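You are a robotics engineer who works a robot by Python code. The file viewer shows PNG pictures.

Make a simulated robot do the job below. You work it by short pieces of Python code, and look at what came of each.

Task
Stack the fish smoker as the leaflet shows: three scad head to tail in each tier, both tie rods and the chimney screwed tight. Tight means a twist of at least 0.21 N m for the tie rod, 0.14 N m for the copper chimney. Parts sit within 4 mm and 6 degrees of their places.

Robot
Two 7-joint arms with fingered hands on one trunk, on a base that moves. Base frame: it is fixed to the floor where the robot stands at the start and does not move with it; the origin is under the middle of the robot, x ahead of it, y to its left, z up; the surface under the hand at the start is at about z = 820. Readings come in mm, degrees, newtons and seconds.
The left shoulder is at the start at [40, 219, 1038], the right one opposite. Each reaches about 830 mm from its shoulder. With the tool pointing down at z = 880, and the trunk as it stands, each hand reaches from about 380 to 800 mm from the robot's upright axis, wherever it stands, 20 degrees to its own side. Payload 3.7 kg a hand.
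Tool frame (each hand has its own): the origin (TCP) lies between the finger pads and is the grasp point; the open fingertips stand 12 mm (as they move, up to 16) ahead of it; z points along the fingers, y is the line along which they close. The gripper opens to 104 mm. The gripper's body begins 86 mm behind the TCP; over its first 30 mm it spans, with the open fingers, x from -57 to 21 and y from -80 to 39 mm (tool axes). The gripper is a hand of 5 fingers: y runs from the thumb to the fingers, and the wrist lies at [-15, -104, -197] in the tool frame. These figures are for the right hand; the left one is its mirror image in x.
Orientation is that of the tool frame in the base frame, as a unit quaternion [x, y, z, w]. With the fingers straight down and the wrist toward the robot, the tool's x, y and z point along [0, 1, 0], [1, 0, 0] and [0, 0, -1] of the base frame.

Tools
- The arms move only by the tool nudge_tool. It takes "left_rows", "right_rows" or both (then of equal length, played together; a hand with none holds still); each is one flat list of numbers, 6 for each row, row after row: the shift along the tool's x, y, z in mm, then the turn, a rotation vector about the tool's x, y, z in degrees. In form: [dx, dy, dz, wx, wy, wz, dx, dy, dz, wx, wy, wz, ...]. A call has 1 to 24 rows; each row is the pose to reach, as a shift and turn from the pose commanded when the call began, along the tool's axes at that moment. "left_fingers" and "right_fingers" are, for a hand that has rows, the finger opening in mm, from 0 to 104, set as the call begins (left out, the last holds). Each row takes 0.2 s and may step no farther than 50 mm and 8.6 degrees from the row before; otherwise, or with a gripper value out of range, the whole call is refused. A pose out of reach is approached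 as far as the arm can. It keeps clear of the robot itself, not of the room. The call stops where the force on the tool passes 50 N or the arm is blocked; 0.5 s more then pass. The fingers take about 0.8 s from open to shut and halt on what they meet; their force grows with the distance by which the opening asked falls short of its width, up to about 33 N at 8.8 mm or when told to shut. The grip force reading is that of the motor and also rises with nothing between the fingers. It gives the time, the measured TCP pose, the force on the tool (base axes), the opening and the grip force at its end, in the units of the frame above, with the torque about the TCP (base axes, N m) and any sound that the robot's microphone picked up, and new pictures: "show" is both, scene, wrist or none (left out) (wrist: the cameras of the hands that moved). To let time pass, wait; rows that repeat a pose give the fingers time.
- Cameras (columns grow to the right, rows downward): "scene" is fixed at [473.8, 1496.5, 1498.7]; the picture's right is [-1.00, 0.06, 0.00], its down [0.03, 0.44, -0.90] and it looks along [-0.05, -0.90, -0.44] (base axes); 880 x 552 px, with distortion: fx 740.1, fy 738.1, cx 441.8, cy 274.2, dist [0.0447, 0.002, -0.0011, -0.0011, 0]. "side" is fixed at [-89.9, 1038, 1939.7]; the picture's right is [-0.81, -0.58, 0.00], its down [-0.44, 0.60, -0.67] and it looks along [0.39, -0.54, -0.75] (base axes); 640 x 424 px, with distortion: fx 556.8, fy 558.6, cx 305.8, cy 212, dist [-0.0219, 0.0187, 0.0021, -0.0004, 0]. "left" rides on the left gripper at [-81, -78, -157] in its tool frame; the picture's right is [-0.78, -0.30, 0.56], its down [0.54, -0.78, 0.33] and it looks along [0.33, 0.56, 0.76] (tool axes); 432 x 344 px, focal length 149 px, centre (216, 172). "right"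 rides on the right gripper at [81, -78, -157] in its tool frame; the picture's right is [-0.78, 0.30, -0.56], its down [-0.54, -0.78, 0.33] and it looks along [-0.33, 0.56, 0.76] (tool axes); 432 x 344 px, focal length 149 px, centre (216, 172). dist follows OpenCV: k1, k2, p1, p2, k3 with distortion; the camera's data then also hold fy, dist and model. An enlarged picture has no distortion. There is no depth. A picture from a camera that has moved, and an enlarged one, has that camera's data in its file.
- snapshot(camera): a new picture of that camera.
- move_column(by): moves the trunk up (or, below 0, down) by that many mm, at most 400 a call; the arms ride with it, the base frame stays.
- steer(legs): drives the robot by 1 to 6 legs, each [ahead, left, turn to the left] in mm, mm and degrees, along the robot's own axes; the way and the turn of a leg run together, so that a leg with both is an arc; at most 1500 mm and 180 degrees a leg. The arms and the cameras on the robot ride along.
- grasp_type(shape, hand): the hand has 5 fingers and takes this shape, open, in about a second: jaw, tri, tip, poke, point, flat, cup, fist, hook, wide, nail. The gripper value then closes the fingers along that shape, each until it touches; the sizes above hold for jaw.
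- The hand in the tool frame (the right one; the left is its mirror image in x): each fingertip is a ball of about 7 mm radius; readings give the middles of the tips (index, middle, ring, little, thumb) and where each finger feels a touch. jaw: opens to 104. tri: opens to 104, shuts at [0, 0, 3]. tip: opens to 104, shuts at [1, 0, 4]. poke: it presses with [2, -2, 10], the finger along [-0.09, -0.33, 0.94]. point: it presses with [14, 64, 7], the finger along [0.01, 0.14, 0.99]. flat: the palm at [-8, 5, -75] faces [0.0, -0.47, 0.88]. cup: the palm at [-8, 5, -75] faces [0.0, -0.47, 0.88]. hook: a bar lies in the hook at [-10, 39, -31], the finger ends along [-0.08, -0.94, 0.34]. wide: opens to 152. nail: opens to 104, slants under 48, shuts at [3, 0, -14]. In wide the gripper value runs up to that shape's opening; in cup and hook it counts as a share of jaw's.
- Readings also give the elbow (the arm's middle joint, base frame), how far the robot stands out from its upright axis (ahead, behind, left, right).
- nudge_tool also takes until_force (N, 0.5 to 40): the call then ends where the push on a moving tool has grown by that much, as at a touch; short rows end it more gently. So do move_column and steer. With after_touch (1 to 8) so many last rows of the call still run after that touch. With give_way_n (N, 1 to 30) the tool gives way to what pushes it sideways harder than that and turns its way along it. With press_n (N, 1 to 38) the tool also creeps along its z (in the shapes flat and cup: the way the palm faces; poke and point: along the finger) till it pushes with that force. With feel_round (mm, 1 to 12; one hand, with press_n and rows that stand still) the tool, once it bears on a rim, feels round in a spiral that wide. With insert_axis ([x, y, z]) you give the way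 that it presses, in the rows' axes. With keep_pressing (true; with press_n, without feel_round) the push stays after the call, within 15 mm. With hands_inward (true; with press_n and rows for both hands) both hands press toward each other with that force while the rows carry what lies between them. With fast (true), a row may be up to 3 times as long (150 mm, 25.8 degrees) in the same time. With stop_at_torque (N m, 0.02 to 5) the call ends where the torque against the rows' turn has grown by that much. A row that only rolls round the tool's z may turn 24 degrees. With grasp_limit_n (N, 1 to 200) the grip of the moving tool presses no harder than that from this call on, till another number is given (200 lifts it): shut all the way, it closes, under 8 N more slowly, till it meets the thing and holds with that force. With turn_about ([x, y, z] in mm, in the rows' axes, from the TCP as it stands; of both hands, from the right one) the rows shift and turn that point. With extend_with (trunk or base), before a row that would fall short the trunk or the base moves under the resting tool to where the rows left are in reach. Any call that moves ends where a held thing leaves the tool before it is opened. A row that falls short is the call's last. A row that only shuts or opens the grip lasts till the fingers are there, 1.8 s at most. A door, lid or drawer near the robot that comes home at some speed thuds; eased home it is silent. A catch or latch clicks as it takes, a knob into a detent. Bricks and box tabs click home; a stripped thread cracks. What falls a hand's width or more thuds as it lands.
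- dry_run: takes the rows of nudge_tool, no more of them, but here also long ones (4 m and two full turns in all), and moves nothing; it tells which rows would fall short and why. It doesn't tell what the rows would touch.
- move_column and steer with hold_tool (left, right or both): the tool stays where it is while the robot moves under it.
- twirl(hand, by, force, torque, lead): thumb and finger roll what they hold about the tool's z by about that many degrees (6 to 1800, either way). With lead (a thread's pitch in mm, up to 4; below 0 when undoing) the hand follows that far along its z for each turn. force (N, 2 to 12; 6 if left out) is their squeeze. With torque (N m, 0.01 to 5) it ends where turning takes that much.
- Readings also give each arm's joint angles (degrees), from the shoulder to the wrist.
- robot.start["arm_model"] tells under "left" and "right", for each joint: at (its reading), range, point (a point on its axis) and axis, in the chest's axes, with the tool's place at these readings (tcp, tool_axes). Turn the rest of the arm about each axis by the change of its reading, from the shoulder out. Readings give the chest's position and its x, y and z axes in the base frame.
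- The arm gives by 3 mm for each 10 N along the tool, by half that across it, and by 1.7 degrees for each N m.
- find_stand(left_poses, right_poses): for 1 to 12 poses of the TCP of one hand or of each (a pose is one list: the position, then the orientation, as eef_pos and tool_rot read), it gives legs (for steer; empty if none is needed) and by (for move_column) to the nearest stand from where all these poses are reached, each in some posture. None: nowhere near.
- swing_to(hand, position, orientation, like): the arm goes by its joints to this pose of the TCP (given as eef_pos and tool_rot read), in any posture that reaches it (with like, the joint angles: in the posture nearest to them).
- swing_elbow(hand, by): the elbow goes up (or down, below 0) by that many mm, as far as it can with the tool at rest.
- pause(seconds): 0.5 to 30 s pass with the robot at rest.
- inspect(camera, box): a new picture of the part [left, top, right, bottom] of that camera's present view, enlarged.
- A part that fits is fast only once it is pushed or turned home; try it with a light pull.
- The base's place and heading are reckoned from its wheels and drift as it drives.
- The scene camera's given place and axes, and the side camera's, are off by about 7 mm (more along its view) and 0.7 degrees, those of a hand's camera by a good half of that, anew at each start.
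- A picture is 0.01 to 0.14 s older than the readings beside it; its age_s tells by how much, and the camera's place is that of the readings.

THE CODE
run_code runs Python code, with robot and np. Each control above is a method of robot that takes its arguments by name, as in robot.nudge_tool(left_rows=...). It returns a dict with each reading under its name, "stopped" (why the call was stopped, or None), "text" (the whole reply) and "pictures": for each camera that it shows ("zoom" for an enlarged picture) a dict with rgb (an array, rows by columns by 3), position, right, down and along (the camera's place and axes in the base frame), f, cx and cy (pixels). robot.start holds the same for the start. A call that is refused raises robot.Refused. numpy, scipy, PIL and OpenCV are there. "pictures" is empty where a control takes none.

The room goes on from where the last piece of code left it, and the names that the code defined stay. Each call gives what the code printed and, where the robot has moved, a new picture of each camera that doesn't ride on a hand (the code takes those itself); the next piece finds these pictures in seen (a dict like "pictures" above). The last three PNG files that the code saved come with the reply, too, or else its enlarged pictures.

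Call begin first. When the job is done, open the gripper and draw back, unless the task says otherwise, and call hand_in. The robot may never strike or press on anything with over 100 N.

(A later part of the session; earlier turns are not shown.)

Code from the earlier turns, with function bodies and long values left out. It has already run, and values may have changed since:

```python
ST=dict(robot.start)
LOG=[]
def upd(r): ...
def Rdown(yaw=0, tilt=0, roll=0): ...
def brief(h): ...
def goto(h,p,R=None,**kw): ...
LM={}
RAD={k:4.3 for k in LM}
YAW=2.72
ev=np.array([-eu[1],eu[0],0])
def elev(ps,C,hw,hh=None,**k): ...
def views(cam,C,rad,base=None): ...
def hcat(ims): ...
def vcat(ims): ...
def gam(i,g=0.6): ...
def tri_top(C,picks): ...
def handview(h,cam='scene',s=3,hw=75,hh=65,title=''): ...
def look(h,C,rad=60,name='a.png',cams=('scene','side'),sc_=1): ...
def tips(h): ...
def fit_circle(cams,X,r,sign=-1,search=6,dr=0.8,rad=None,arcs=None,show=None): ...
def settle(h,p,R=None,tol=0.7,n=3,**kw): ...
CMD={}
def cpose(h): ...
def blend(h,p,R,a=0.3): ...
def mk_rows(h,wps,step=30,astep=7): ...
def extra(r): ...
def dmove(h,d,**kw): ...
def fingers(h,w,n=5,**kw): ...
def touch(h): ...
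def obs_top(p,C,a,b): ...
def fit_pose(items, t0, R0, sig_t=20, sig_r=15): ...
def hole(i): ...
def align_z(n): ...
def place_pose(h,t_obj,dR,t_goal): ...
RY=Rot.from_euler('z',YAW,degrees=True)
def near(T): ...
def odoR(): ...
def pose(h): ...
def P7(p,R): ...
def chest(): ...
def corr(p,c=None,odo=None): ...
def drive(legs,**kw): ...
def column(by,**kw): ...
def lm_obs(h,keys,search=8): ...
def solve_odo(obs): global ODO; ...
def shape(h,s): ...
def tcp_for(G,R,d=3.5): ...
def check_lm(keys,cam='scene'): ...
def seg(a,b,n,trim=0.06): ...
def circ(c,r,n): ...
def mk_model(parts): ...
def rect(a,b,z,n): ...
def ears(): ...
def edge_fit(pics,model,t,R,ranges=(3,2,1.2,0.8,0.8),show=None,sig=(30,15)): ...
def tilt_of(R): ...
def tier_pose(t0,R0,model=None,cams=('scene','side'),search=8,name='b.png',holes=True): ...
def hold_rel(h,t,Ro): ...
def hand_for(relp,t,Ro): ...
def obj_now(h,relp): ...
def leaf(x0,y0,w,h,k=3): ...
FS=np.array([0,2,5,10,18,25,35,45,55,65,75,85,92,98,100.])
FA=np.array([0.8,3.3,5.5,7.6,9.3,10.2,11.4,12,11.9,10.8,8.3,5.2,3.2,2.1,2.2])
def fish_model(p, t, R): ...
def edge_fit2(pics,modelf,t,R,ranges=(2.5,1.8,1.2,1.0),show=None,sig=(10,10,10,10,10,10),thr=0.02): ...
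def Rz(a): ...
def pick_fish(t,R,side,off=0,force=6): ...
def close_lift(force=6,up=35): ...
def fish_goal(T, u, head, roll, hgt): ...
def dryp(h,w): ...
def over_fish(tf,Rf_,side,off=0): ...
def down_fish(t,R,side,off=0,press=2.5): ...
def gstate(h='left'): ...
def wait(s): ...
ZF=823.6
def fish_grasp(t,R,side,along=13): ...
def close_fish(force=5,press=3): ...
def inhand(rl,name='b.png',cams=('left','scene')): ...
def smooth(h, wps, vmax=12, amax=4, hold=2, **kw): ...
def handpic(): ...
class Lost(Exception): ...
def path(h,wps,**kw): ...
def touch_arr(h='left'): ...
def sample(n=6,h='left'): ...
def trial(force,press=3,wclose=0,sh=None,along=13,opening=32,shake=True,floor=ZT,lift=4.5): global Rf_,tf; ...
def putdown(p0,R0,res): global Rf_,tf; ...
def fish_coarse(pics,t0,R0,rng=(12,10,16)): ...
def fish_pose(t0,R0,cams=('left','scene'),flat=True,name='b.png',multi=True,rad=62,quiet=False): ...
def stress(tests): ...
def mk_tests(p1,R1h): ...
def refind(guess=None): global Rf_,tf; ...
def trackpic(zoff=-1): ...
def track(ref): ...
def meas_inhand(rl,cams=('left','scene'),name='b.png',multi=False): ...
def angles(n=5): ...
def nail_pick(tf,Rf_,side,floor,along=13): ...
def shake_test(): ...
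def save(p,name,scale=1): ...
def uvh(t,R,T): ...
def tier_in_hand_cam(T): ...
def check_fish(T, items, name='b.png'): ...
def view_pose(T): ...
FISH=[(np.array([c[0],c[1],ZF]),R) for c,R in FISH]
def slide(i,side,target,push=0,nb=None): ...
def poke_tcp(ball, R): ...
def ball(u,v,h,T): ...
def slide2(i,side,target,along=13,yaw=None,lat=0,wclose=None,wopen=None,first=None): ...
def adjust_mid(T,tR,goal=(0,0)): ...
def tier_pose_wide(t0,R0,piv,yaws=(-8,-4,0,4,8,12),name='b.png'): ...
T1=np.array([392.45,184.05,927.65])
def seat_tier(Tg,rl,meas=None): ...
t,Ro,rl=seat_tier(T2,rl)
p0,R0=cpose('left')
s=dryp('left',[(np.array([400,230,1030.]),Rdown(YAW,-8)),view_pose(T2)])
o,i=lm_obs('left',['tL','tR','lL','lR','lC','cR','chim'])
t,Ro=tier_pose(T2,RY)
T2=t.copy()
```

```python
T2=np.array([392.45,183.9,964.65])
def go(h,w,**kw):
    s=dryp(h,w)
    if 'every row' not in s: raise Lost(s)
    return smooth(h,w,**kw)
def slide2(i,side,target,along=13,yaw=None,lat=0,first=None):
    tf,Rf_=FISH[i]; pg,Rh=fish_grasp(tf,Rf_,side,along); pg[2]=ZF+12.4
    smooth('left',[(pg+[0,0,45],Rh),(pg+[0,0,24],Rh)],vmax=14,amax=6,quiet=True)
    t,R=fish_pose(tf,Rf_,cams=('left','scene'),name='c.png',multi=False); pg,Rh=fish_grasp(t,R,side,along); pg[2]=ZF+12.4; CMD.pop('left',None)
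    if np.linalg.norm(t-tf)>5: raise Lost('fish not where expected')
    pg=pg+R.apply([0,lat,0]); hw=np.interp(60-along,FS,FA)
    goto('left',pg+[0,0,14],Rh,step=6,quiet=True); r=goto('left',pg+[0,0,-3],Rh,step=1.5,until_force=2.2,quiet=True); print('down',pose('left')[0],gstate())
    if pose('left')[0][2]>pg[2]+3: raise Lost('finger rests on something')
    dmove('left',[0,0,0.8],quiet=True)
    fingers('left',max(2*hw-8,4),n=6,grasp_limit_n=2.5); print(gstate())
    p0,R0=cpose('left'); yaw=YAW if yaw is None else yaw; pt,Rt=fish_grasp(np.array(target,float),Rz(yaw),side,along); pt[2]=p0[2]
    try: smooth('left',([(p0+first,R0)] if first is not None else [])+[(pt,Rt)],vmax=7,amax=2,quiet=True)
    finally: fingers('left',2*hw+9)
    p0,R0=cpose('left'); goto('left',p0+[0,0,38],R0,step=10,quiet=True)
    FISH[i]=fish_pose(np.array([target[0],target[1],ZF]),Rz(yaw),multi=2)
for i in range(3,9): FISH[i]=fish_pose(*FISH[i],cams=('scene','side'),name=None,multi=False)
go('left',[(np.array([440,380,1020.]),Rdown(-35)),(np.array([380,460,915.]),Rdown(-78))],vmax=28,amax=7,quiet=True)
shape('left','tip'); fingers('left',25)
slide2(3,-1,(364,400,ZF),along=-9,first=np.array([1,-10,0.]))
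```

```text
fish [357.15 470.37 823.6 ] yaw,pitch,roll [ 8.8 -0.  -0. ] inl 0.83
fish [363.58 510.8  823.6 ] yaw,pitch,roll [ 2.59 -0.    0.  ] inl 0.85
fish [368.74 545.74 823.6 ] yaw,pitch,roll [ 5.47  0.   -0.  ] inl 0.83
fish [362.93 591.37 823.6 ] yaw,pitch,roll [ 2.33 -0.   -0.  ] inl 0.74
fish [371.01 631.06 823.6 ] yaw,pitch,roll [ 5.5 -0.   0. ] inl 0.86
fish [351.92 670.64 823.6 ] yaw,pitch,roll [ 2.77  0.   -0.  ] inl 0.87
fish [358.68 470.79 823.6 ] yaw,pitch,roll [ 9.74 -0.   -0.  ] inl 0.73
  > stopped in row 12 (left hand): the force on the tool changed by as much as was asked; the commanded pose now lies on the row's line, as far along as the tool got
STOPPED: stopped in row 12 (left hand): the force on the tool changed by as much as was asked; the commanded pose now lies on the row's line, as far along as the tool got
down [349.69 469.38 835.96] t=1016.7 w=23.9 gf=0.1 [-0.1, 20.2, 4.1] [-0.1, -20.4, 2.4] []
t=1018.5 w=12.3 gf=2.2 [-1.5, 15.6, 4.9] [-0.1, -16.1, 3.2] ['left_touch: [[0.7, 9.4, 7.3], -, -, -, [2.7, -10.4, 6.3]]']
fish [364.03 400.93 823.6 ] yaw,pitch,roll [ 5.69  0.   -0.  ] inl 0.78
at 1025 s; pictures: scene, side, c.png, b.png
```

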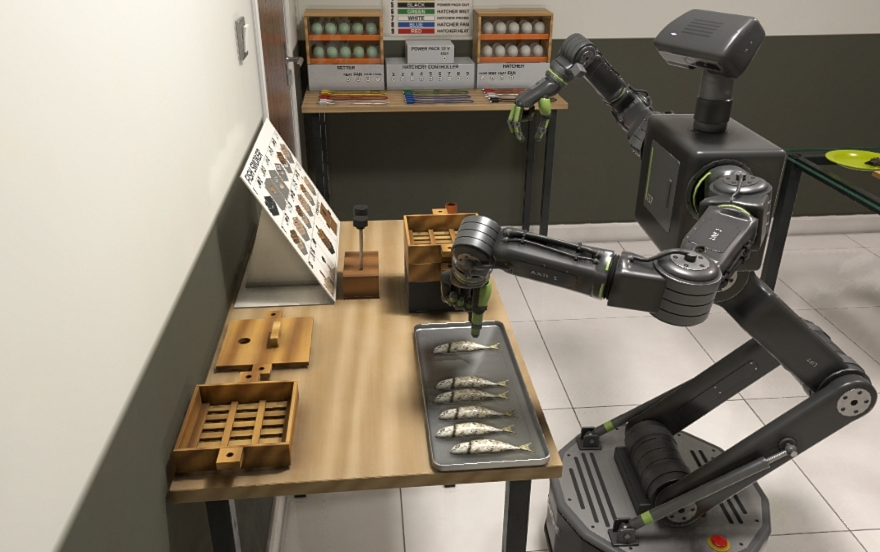

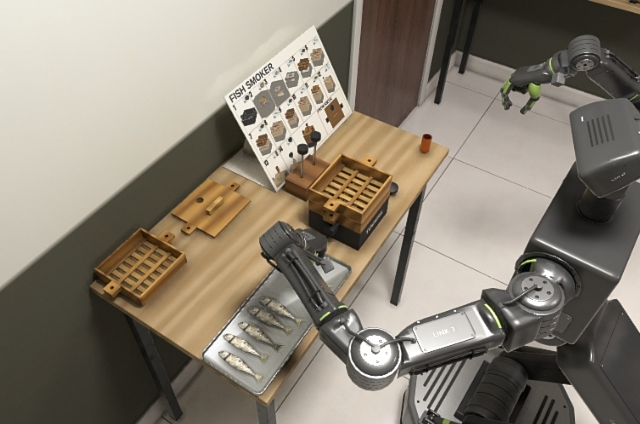

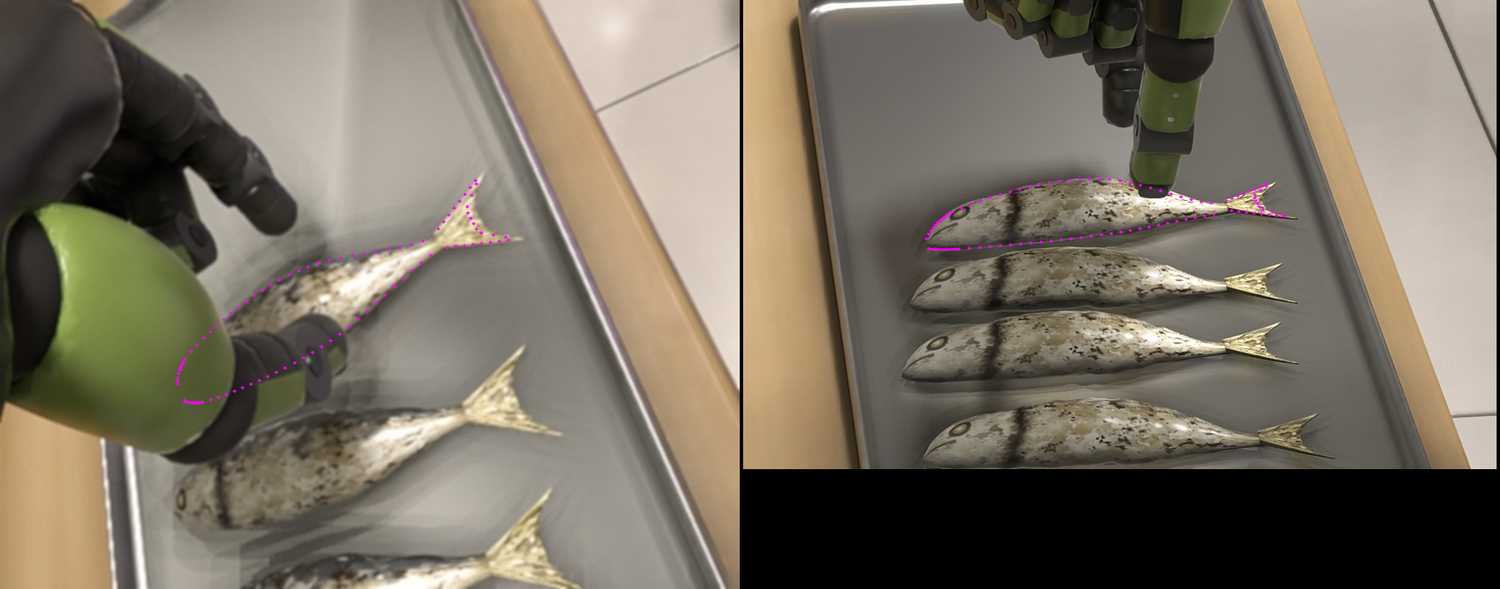

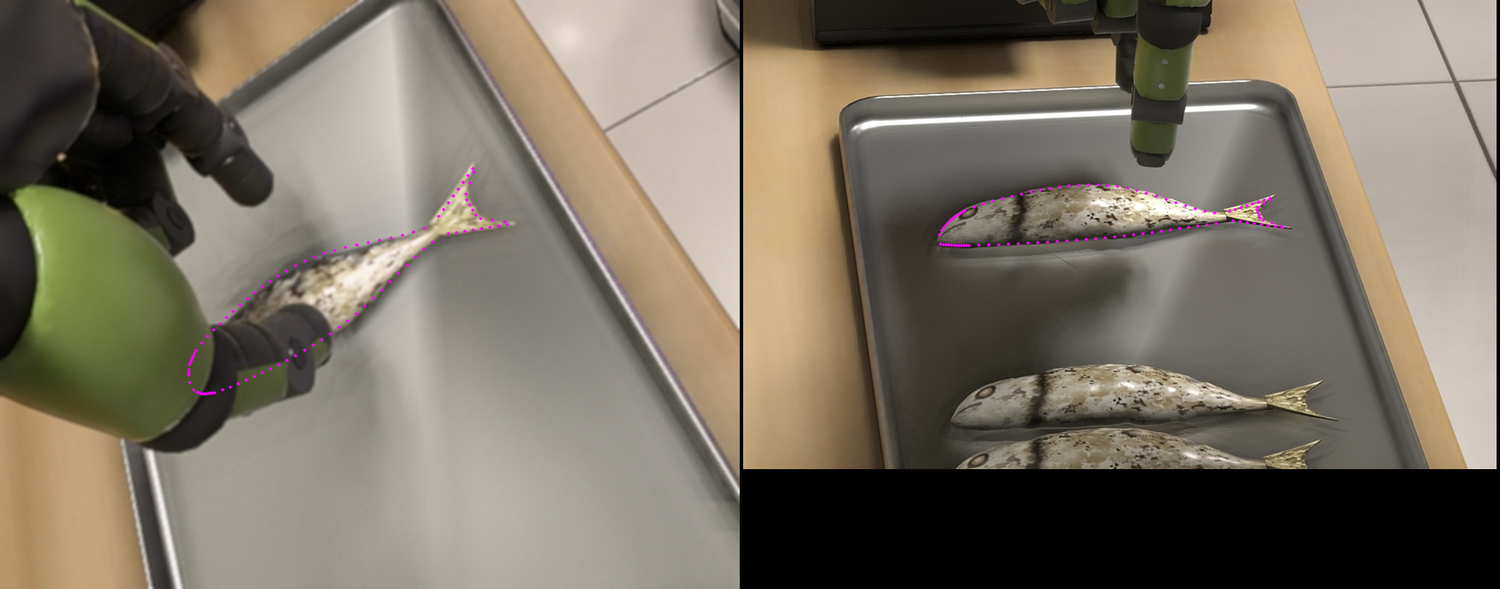

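```python
def nail_pick(tf,Rf_,side,floor,along=13):
    pg,Rh=fish_grasp(tf,Rf_,side,along); pg[2]=floor
    smooth('left',[(pg+[0,0,22],Rh)],vmax=12,amax=5,quiet=True)
    t,R=fish_pose(tf,Rf_,cams=('left','scene'),name='c.png',multi=False); pg,Rh=fish_grasp(t,R,side,along); pg[2]=floor; CMD.pop('left',None)
    if np.linalg.norm(t-tf)>5: raise Lost('fish not where expected')
    pg=pg+Rh.apply([2.2,0.6,0])
    goto('left',pg+[0,0,6],Rh,step=4,quiet=True,until_force=3); goto('left',pg+[0,0,-10],Rh,step=1.5,until_force=2.5,quiet=True); print(pose('left')[0],gstate())
    r=upd(robot.nudge_tool(left_rows=[0.]*6*8,left_fingers=0,grasp_limit_n=5,press_n=3)); LOG.append(r['text']); extra(r); CMD.pop('left',None)
    print(pose('left')[0],gstate()); p0,R0=cpose('left')
    dmove('left',[0,0,6],step=1.5,hold=1,quiet=True); a=angles()
    rl=(np.array([side*along-2.2,-0.6,-6.9]),R0.inv()*R)
    return a,rl
def carry_way(T,rl,kind):
    p0,R0=cpose('left'); z=T[2]
    if kind=='mid':
        return [(p0+[0,0,30],R0),(np.array([p0[0]+10,p0[1]+5,z-25]),Rdown(85)),(np.array([425,400,z+38]),Rdown(60)),(np.array([425,290,z+52]),Rdown(25)),hand_for(rl,*fish_goal(T,0,-1,0,85)),hand_for(rl,*fish_goal(T,0,-1,0,52))]
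    w=[(p0+[0,0,25],R0),(np.array([410,385,z-28]),R0),(np.array([430,375,z+35]),Rdown(-70)),(np.array([430,300,z+48]),Rdown(-30)),(np.array([420,230,z+55]),Rdown(YAW))]
    if kind=='far': return w+[hand_for(rl,*fish_goal(T,25,1,-15,80)),hand_for(rl,*fish_goal(T,33,1,-30,52))]
    return w+[hand_for(rl,*fish_goal(T,-10,1,15,88)),hand_for(rl,*fish_goal(T,-33,1,30,52))]
shape('left','nail'); fingers('left',33)
a,rl=nail_pick(*FISH[3],-1,ZF); shake_test(); rl=meas_inhand(rl)
w=carry_way(T2,rl,'near'); print(dryp('left',w+[hand_for(rl,*fish_goal(T2,-35.5,1,30,22))]))
```

```text
fish [364.3  400.36 823.6 ] yaw,pitch,roll [ 6.48 -0.   -0.  ] inl 0.86
  > stopped in row 11 (left hand): the force on the tool changed by as much as was asked; the commanded pose now lies on the row's line, as far along as the tool got
STOPPED: stopped in row 11 (left hand): the force on the tool changed by as much as was asked; the commanded pose now lies on the row's line, as far along as the tool got
[381.38 400.68 817.16] t=1034.8 w=33.5 gf=0.0 [-2.2, 24.1, -13.7] [-1.7, -25.5, -14.7] ['left_touch: [[-4.8, 19.9, -7.6], -, -, -, -]']
[381.18 400.78 816.76] t=1037.2 w=20.1 gf=4.8 [-2.6, 17.5, -13.9] [-2.5, -17.6, -15.0] ['left_touch: [[-4.2, 13.1, -12.1], -, -, -, [-2.9, -12.3, -14.7]]']
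contact angles [16.89 11.35] span 23.919999999999998 w 19.1 gf 4.8
contact angles [19.91  7.29] span 24.35 w 19.0 gf 4.8
fish [363.06 398.37 827.79] yaw,pitch,roll [ 4.97 -0.26 -0.34] inl 0.64
 in hand [-18.22   0.13  -6.22] [-0.38 -0.25 -1.51]
every row is in reach
at 1044 s; pictures: scene, side, c.png, b.png
```

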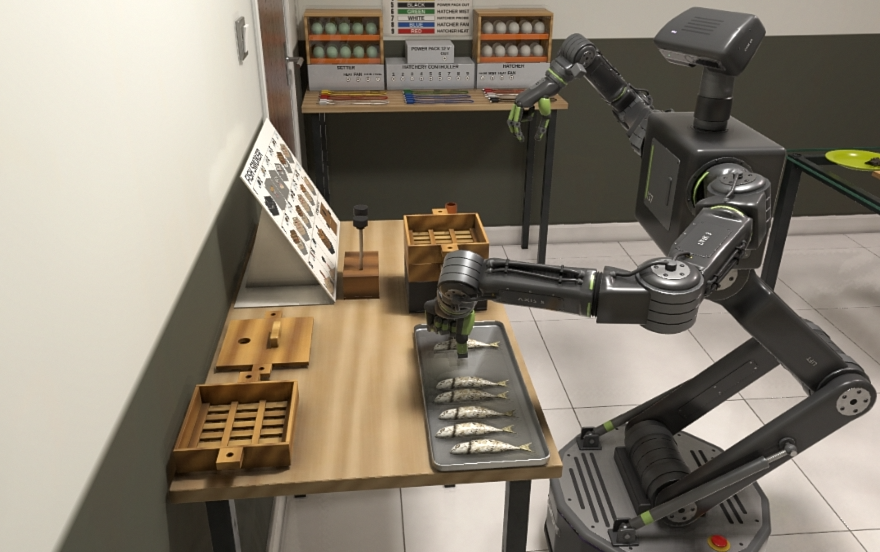

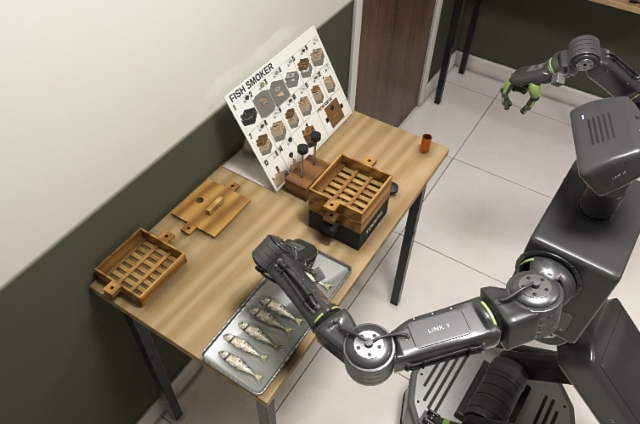

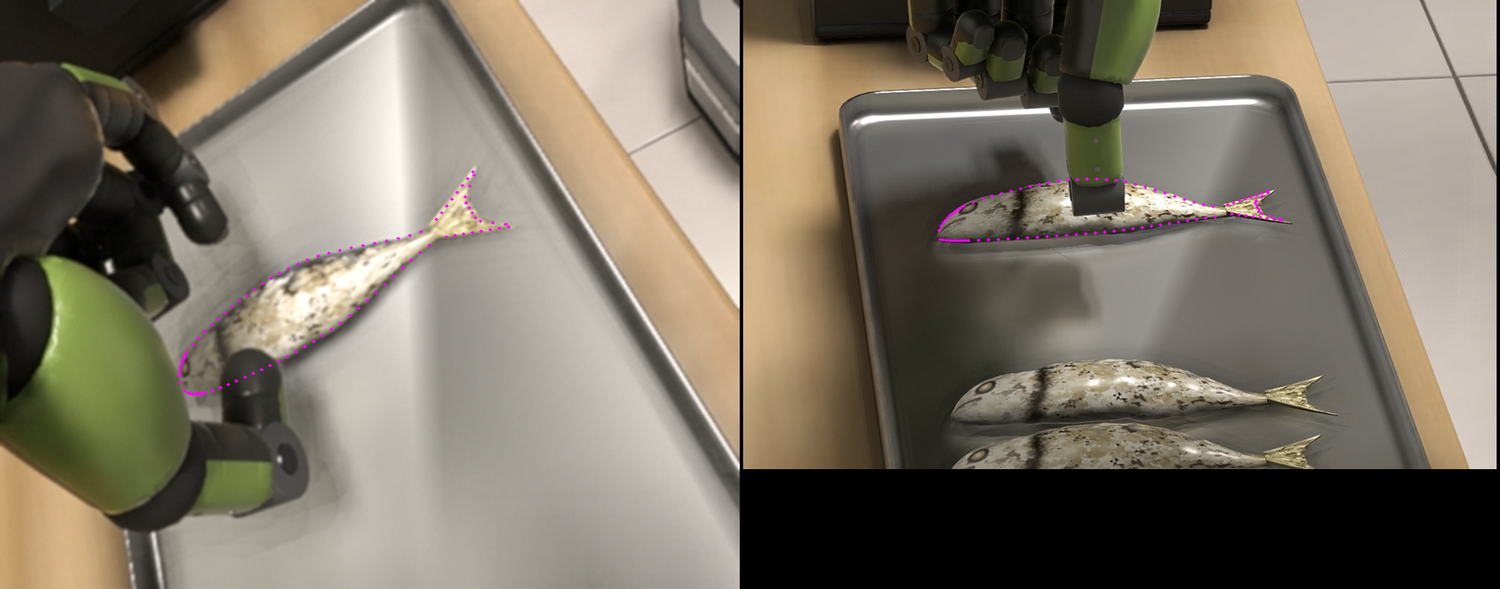

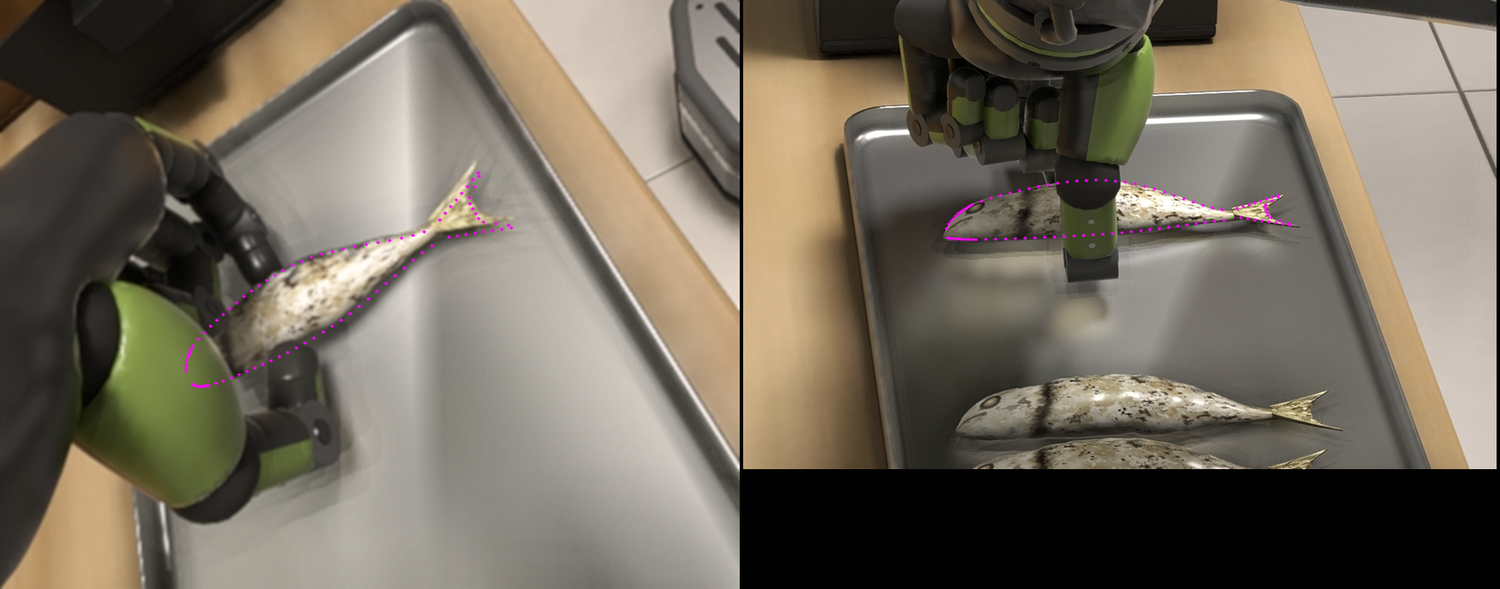

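```python
rl=(np.array([-16.5,-0.3,-6.5]),rl[1]); w=carry_way(T2,rl,'near')
go('left',w,vmax=16,amax=4); print(gstate())
rl=meas_inhand(rl,cams=('left','scene','side')); print(uvh(*obj_now('left',rl),T2))
goto('left',*hand_for(rl,*fish_goal(T2,-35,1,30,50)),step=4,astep=2,quiet=True)
r=goto('left',*hand_for(rl,*fish_goal(T2,-35,1,30,34)),step=3,until_force=2.5)
C=T2+13*ev
save(elev(views('scene',C,80),C,85,60,s=5),'a.png'); print(gstate())
```

```text
left p=[351.66 198.78 966.56] yaw=4.3 z=[-0.505, -0.031, -0.862] F=[0.2, 0.6, -0.6] T=[-0.02, -0.02, 0.03] w=19.0 gf=5.0 q=[107, 24, -92, 80, 99, -94, 61]
t=1053.7 w=19.0 gf=5.0 [-2.2, 16.0, -13.9] [-3.6, -18.3, -15.2] ['left_touch: [[-2.6, 11.3, -12.7], -, -, -, [-3.0, -12.5, -13.8]]']
fish [354.21 180.47 973.43] yaw,pitch,roll [93.61 -0.11 24.45] inl 0.59
 in hand [-18.17  -1.98  -6.78] [-5.94  0.1  -0.63]
u -34.8 v -1.6 h 53.4 yaw 0.9 pitch -0.1 roll 24.5
left p=[350.86 199.78 948.36] yaw=3.1 z=[-0.588, -0.029, -0.808] F=[-0.2, 0.1, -0.3] T=[-0.01, -0.03, 0.01] w=18.9 gf=5.0 q=[104, 22, -92, 76, 101, -96, 57]
t=1056.8 w=18.9 gf=5.0 [-2.2, 16.0, -13.9] [-3.6, -18.3, -15.2] ['left_touch: [[-4.3, 10.8, -12.2], -, -, -, [-3.4, -14.0, -13.2]]']
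at 1057 s; pictures: scene, side, b.png, a.png
```

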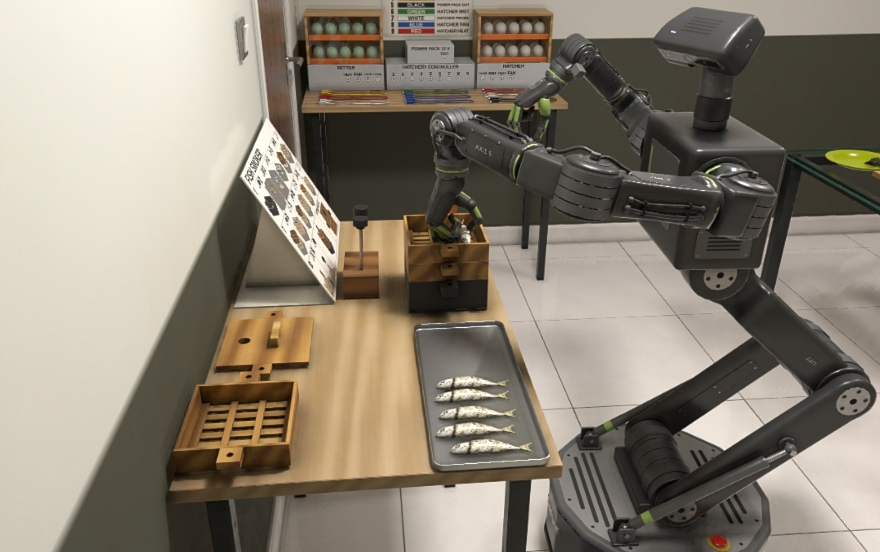

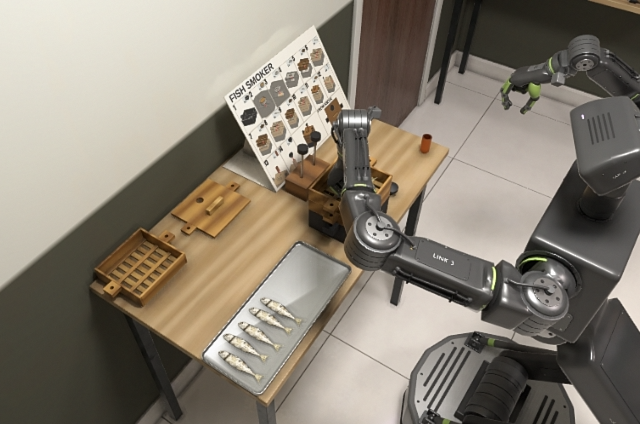

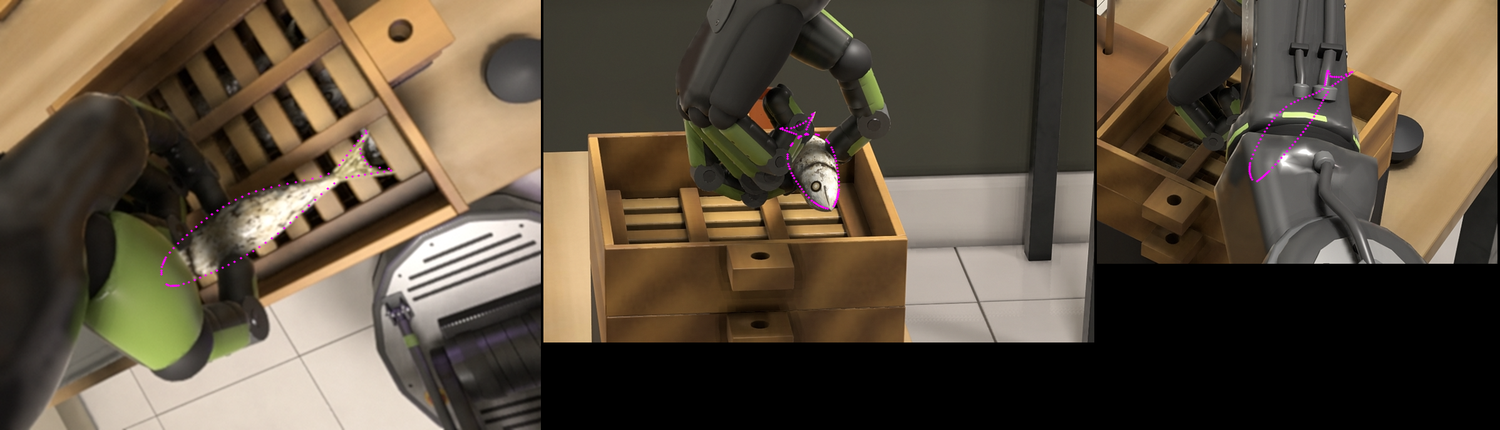

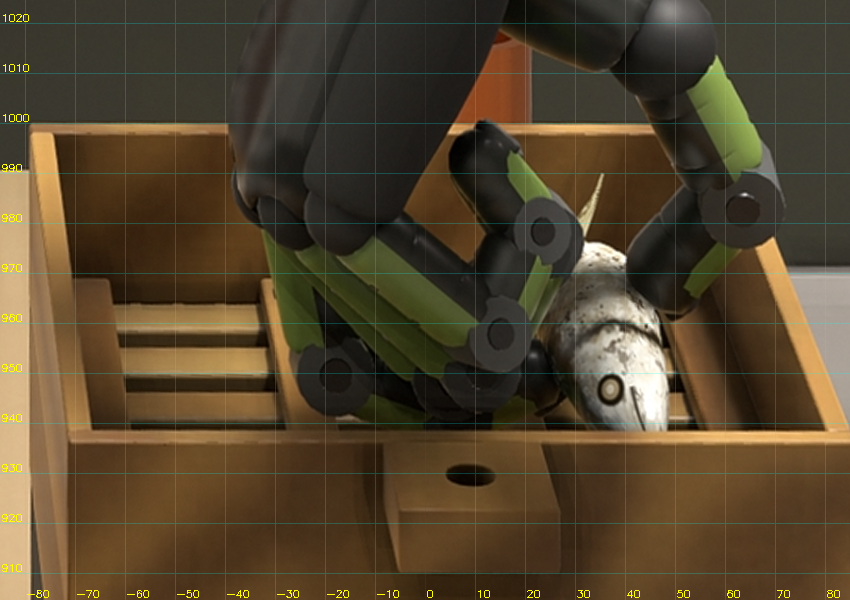

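```python
def release_fish(T,rl,u,head,roll,h,wopen=31,back=(0,0,55),v=0,items=None):
    t,R=fish_goal(T,u,head,roll,h+8); goto('left',*hand_for(rl,t+v*ev,R),step=2,astep=1.5,until_force=2.5,quiet=True)
    t,R=fish_goal(T,u,head,roll,h); r=goto('left',*hand_for(rl,t+v*ev,R),step=1.5,until_force=2.0,quiet=True)
    if r['stopped']: dmove('left',[0,0,3],quiet=True)
    print(uvh(*obj_now('left',rl),T),gstate()); C=T+13*head*ev
    ims=[elev(views('scene',C,80),C,85,60,s=4)]
    fingers('left',wopen,n=6); print(brief('left'))
    ims.append(elev(views('scene',C,80),C,85,60,s=4)); save(hcat(ims),'a.png')
    dmove('left',back,step=10,until_force=4,quiet=True)
    smooth('left',[view_pose(T)],vmax=20,amax=6,quiet=True)
    return check_fish(T,items or [(42*np.sign(u) if abs(u)>20 else 0,head)])
o=release_fish(T2,rl,-35,1,24,24,back=(6,0,55))
```

```text
u -35.3 v 0.1 h 24.0 yaw 0.1 pitch 0.0 roll 24.0 t=1060.1 w=19.4 gf=5.3 [-2.2, 16.0, -13.9] [-3.5, -17.5, -14.4] ['left_touch: [[-3.0, 12.7, -11.9], -, -, -, [-3.4, -12.0, -14.3]]']
left p=[350.76 199.78 938.06] yaw=3.5 z=[-0.493, -0.024, -0.87] F=[0.9, 0.1, 3.5] T=[-0.03, -0.12, -0.01] w=30.7 gf=0.1 q=[104, 25, -92, 83, 96, -92, 62]
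cam fix [ 0.51  0.29 -0.09] inl 0.69
target u -42 : u -40.6 v 0.7 h 8.6 yaw 0.9 pitch -0.0 roll -0.0 inl 0.78
at 1068 s; pictures: scene, side, a.png, b.png
```

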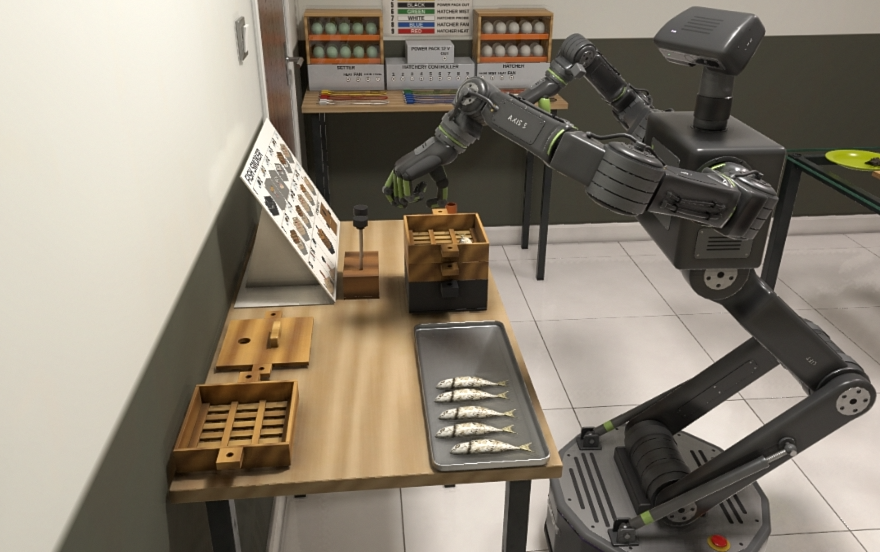

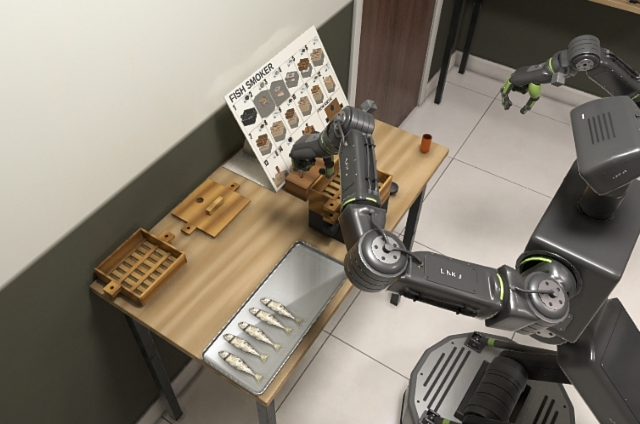

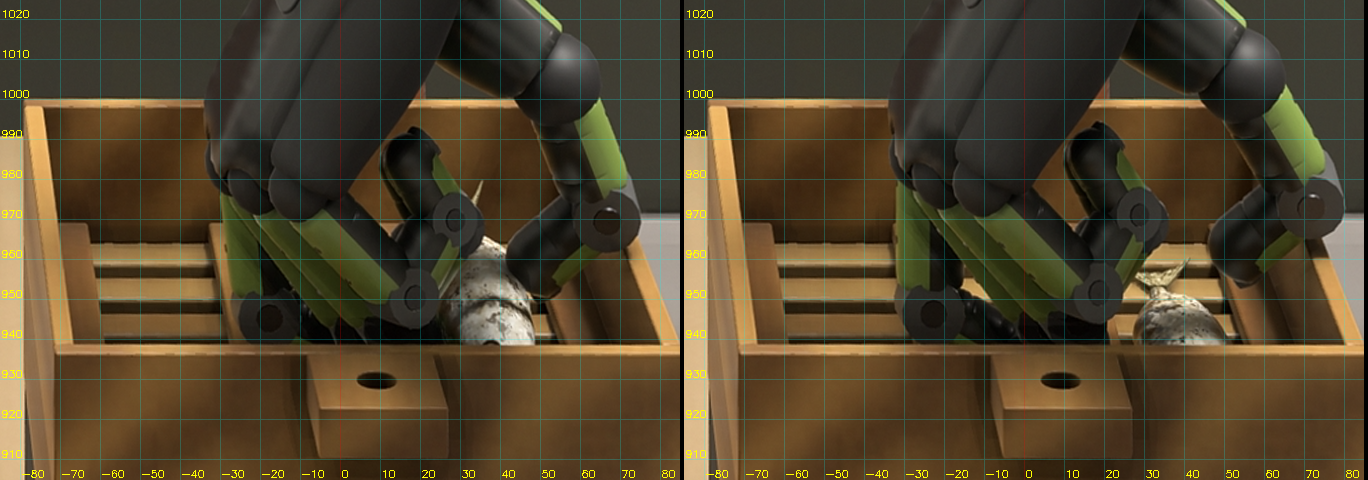

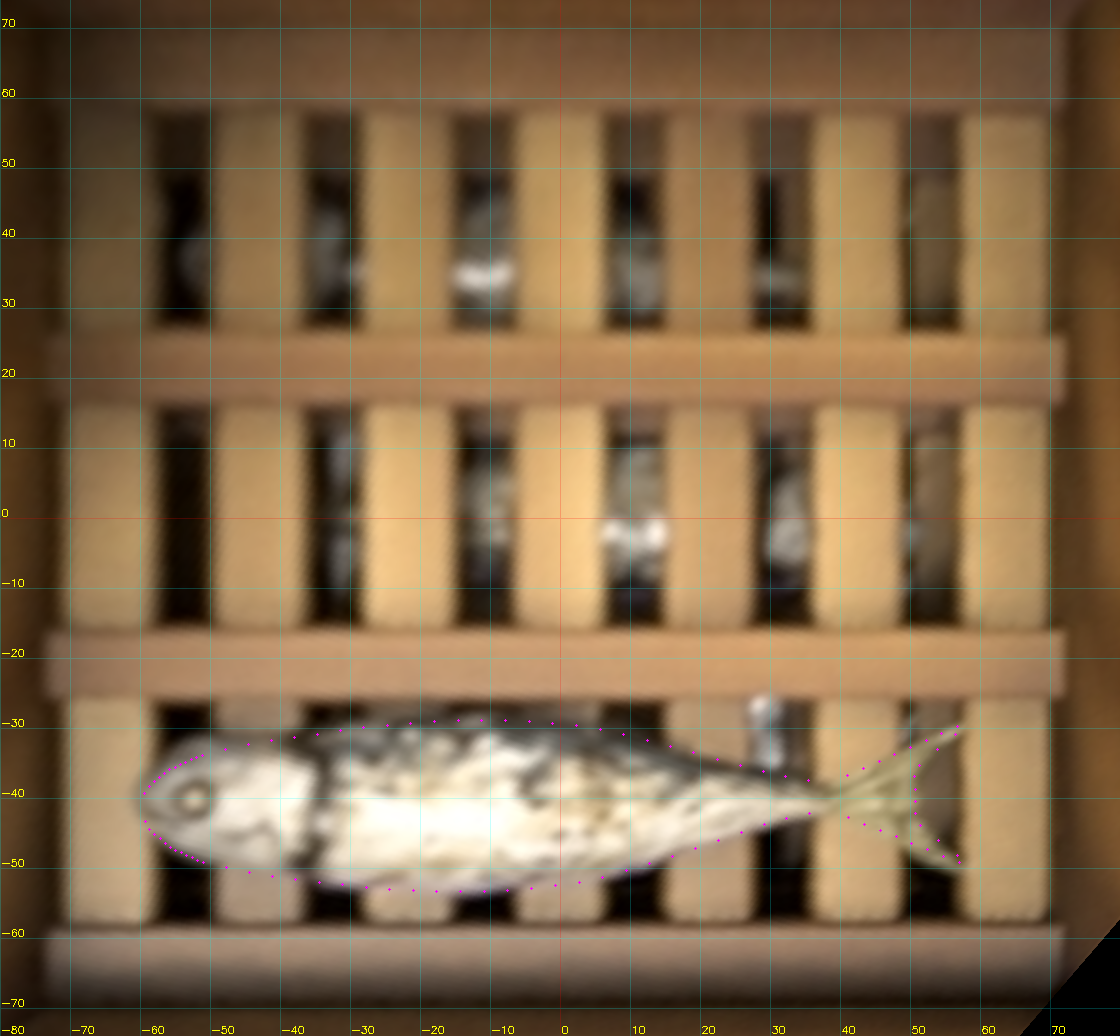

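```python
def fetch(i,along,y,T):
    tf=FISH[i][0]
    go('left',[(np.array([440,390,T[2]+55]),Rdown(-35)),(np.array([375,tf[1]-10,915.]),Rdown(-82))],vmax=28,amax=7,quiet=True)
    shape('left','tip'); fingers('left',2*np.interp(60-along,FS,FA)+5)
    slide2(i,-1,(364,y,ZF),along=along,first=np.array([1,-10,0.]))
fetch(4,-15,440,T2)
shape('left','nail'); fingers('left',33)
a,rl=nail_pick(*FISH[4],-1,ZF); shake_test(); rl=meas_inhand(rl)
w=carry_way(T2,rl,'far'); print(dryp('left',w+[hand_for(rl,*fish_goal(T2,35.5,1,-30,25))]))
```

```text
fish [364.08 511.03 823.6 ] yaw,pitch,roll [ 2.54 -0.    0.  ] inl 0.70
  > stopped in row 12 (left hand): the force on the tool changed by as much as was asked; the commanded pose now lies on the row's line, as far along as the tool got
STOPPED: stopped in row 12 (left hand): the force on the tool changed by as much as was asked; the commanded pose now lies on the row's line, as far along as the tool got
down [348.2  510.18 835.86] t=1081.1 w=18.9 gf=0.0 [0.0, 17.1, 3.6] [0.3, -18.9, 2.5] []
t=1083.2 w=9.5 gf=2.6 [-1.1, 11.4, 4.3] [0.5, -11.1, 2.7] ['left_touch: [[0.6, 7.5, 8.1], -, -, -, [1.5, -8.1, 7.9]]']
fish [366.13 439.84 823.6 ] yaw,pitch,roll [ 1.53 -0.   -0.  ] inl 0.76
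fish [366.26 439.37 823.6 ] yaw,pitch,roll [ 2.15  0.   -0.  ] inl 0.84
  > stopped in row 11 (left hand): the force on the tool changed by as much as was asked; the commanded pose now lies on the row's line, as far along as the tool got
STOPPED: stopped in row 11 (left hand): the force on the tool changed by as much as was asked; the commanded pose now lies on the row's line, as far along as the tool got
[381.69 440.78 816.56] t=1099.6 w=32.7 gf=0.0 [-1.8, 24.5, -14.6] [-1.3, -24.3, -14.9] ['left_touch: [[-5.7, 19.7, -7.2], -, -, -, -]']
[380.89 440.78 816.36] t=1102.6 w=20.2 gf=5.3 [-3.0, 15.7, -13.6] [-1.8, -18.7, -15.7] ['left_touch: [[-2.3, 13.3, -12.7], -, -, -, [-1.7, -13.9, -14.8]]']
contact angles [20.34 14.84] span 24.04 w 19.2 gf 4.8
contact angles [23.03 13.12] span 23.85 w 19.4 gf 4.6
fish [364.94 438.68 827.19] yaw,pitch,roll [ 0.64 -0.79  2.34] inl 0.71
 in hand [-15.29   0.83  -5.88] [ 2.21 -1.   -1.79]
every row is in reach
at 1110 s; pictures: scene, side, c.png, b.png
```

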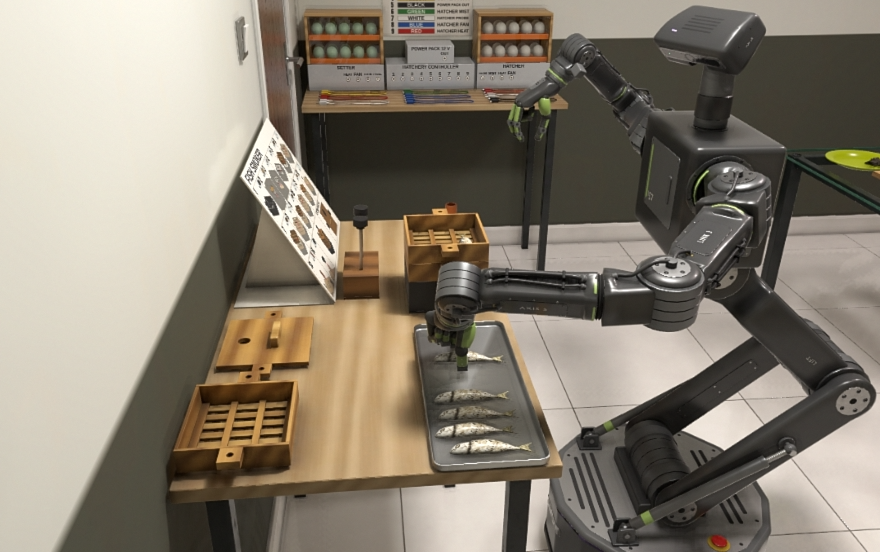

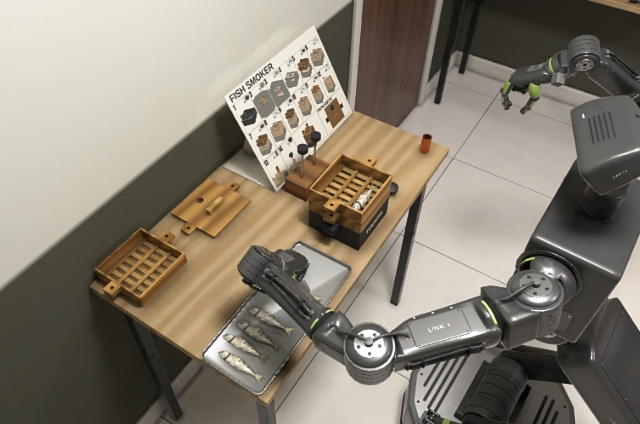

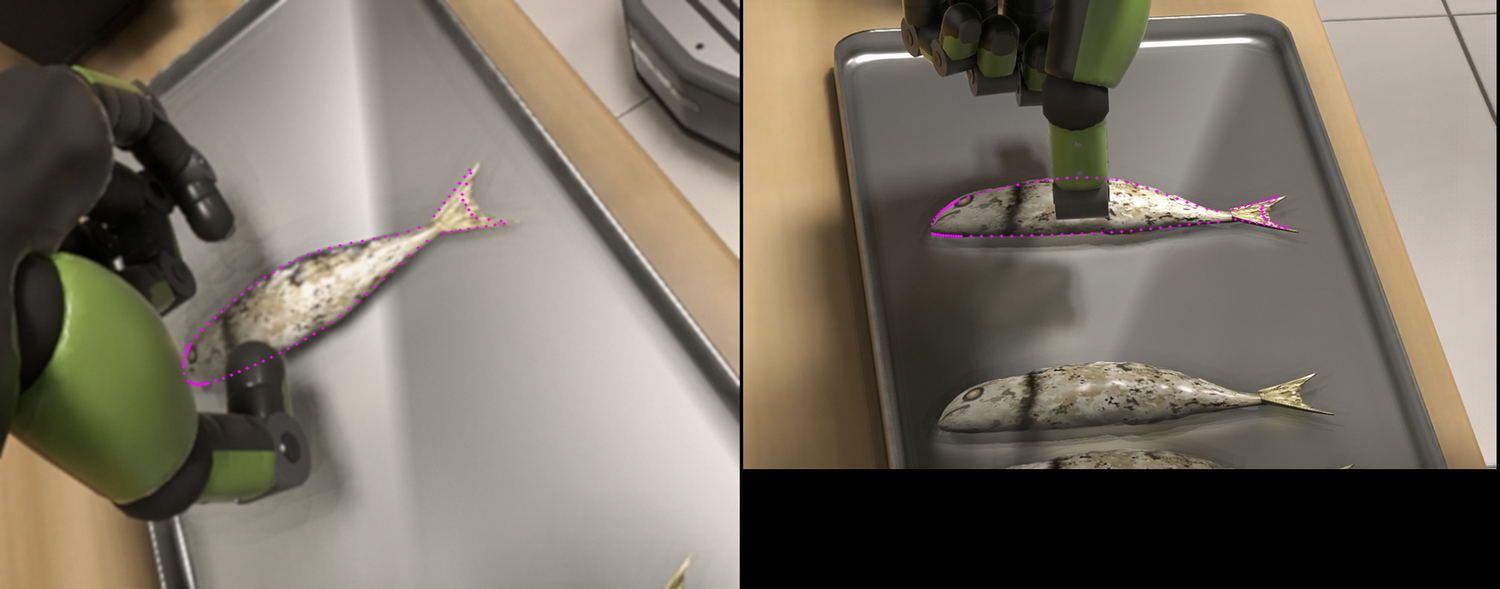

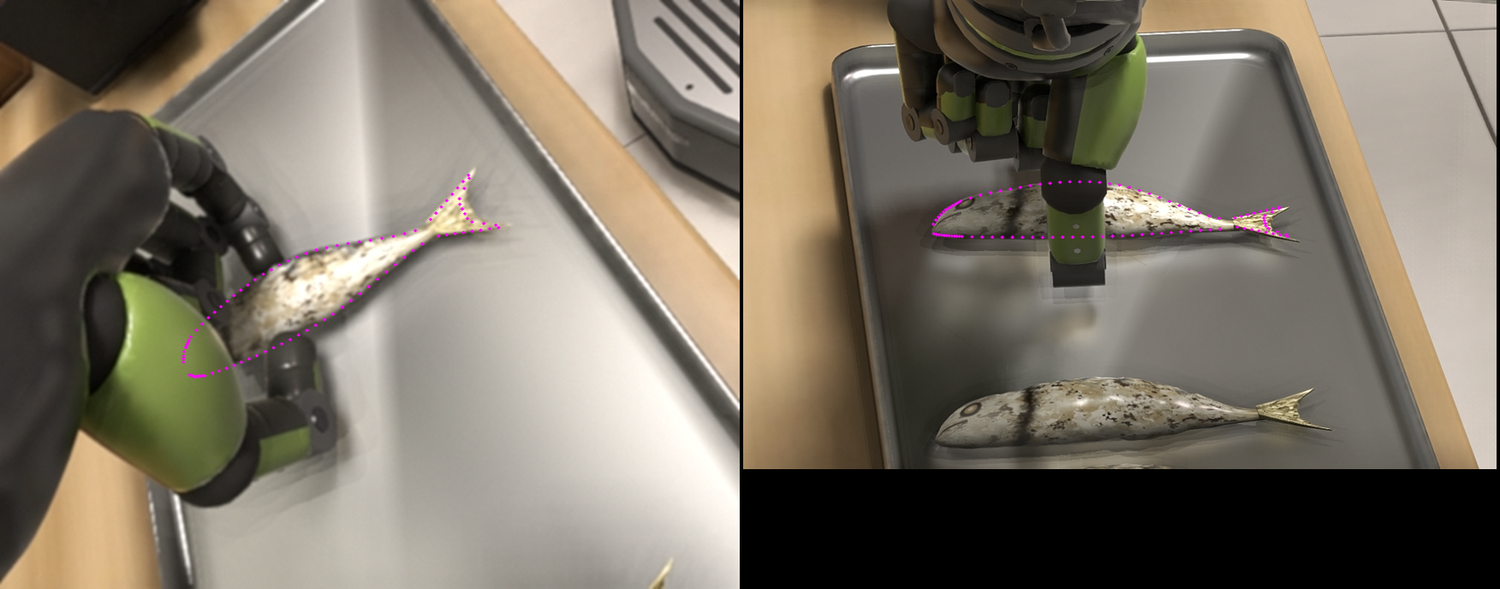

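```python
sample(8)
p1,R1h=cpose('left')
path('left',[(p1+R1h.apply([-12,6,-8]),R1h),(p1+R1h.apply([12,-6,0]),Rz(5)*R1h),(p1+R1h.apply([-10,-5,-10]),Rz(-5)*R1h),(p1,R1h)],step=16,astep=6,hold=1,quiet=True)
sample(8); rl=meas_inhand(rl)
```

```text
w 19.4 gf 4.7 0: c[ -3.   15.5 -13.7] d[-0.12 -3.47  1.74] | 4: c[ -1.8 -18.7 -15.7] d[-0.36  6.49  1.68]
w 19.4 gf 4.9 0: c[ -3.   15.5 -13.7] d[-0.04 -3.42  1.64] | 4: c[ -1.8 -18.7 -15.7] d[0.   6.75 1.69]
fish [365.05 439.29 826.82] yaw,pitch,roll [ 0.92 -1.13  2.3 ] inl 0.69
 in hand [-15.31  -0.01  -5.52] [ 2.27 -1.39 -1.48]
at 1120 s; pictures: scene, side, b.png
```

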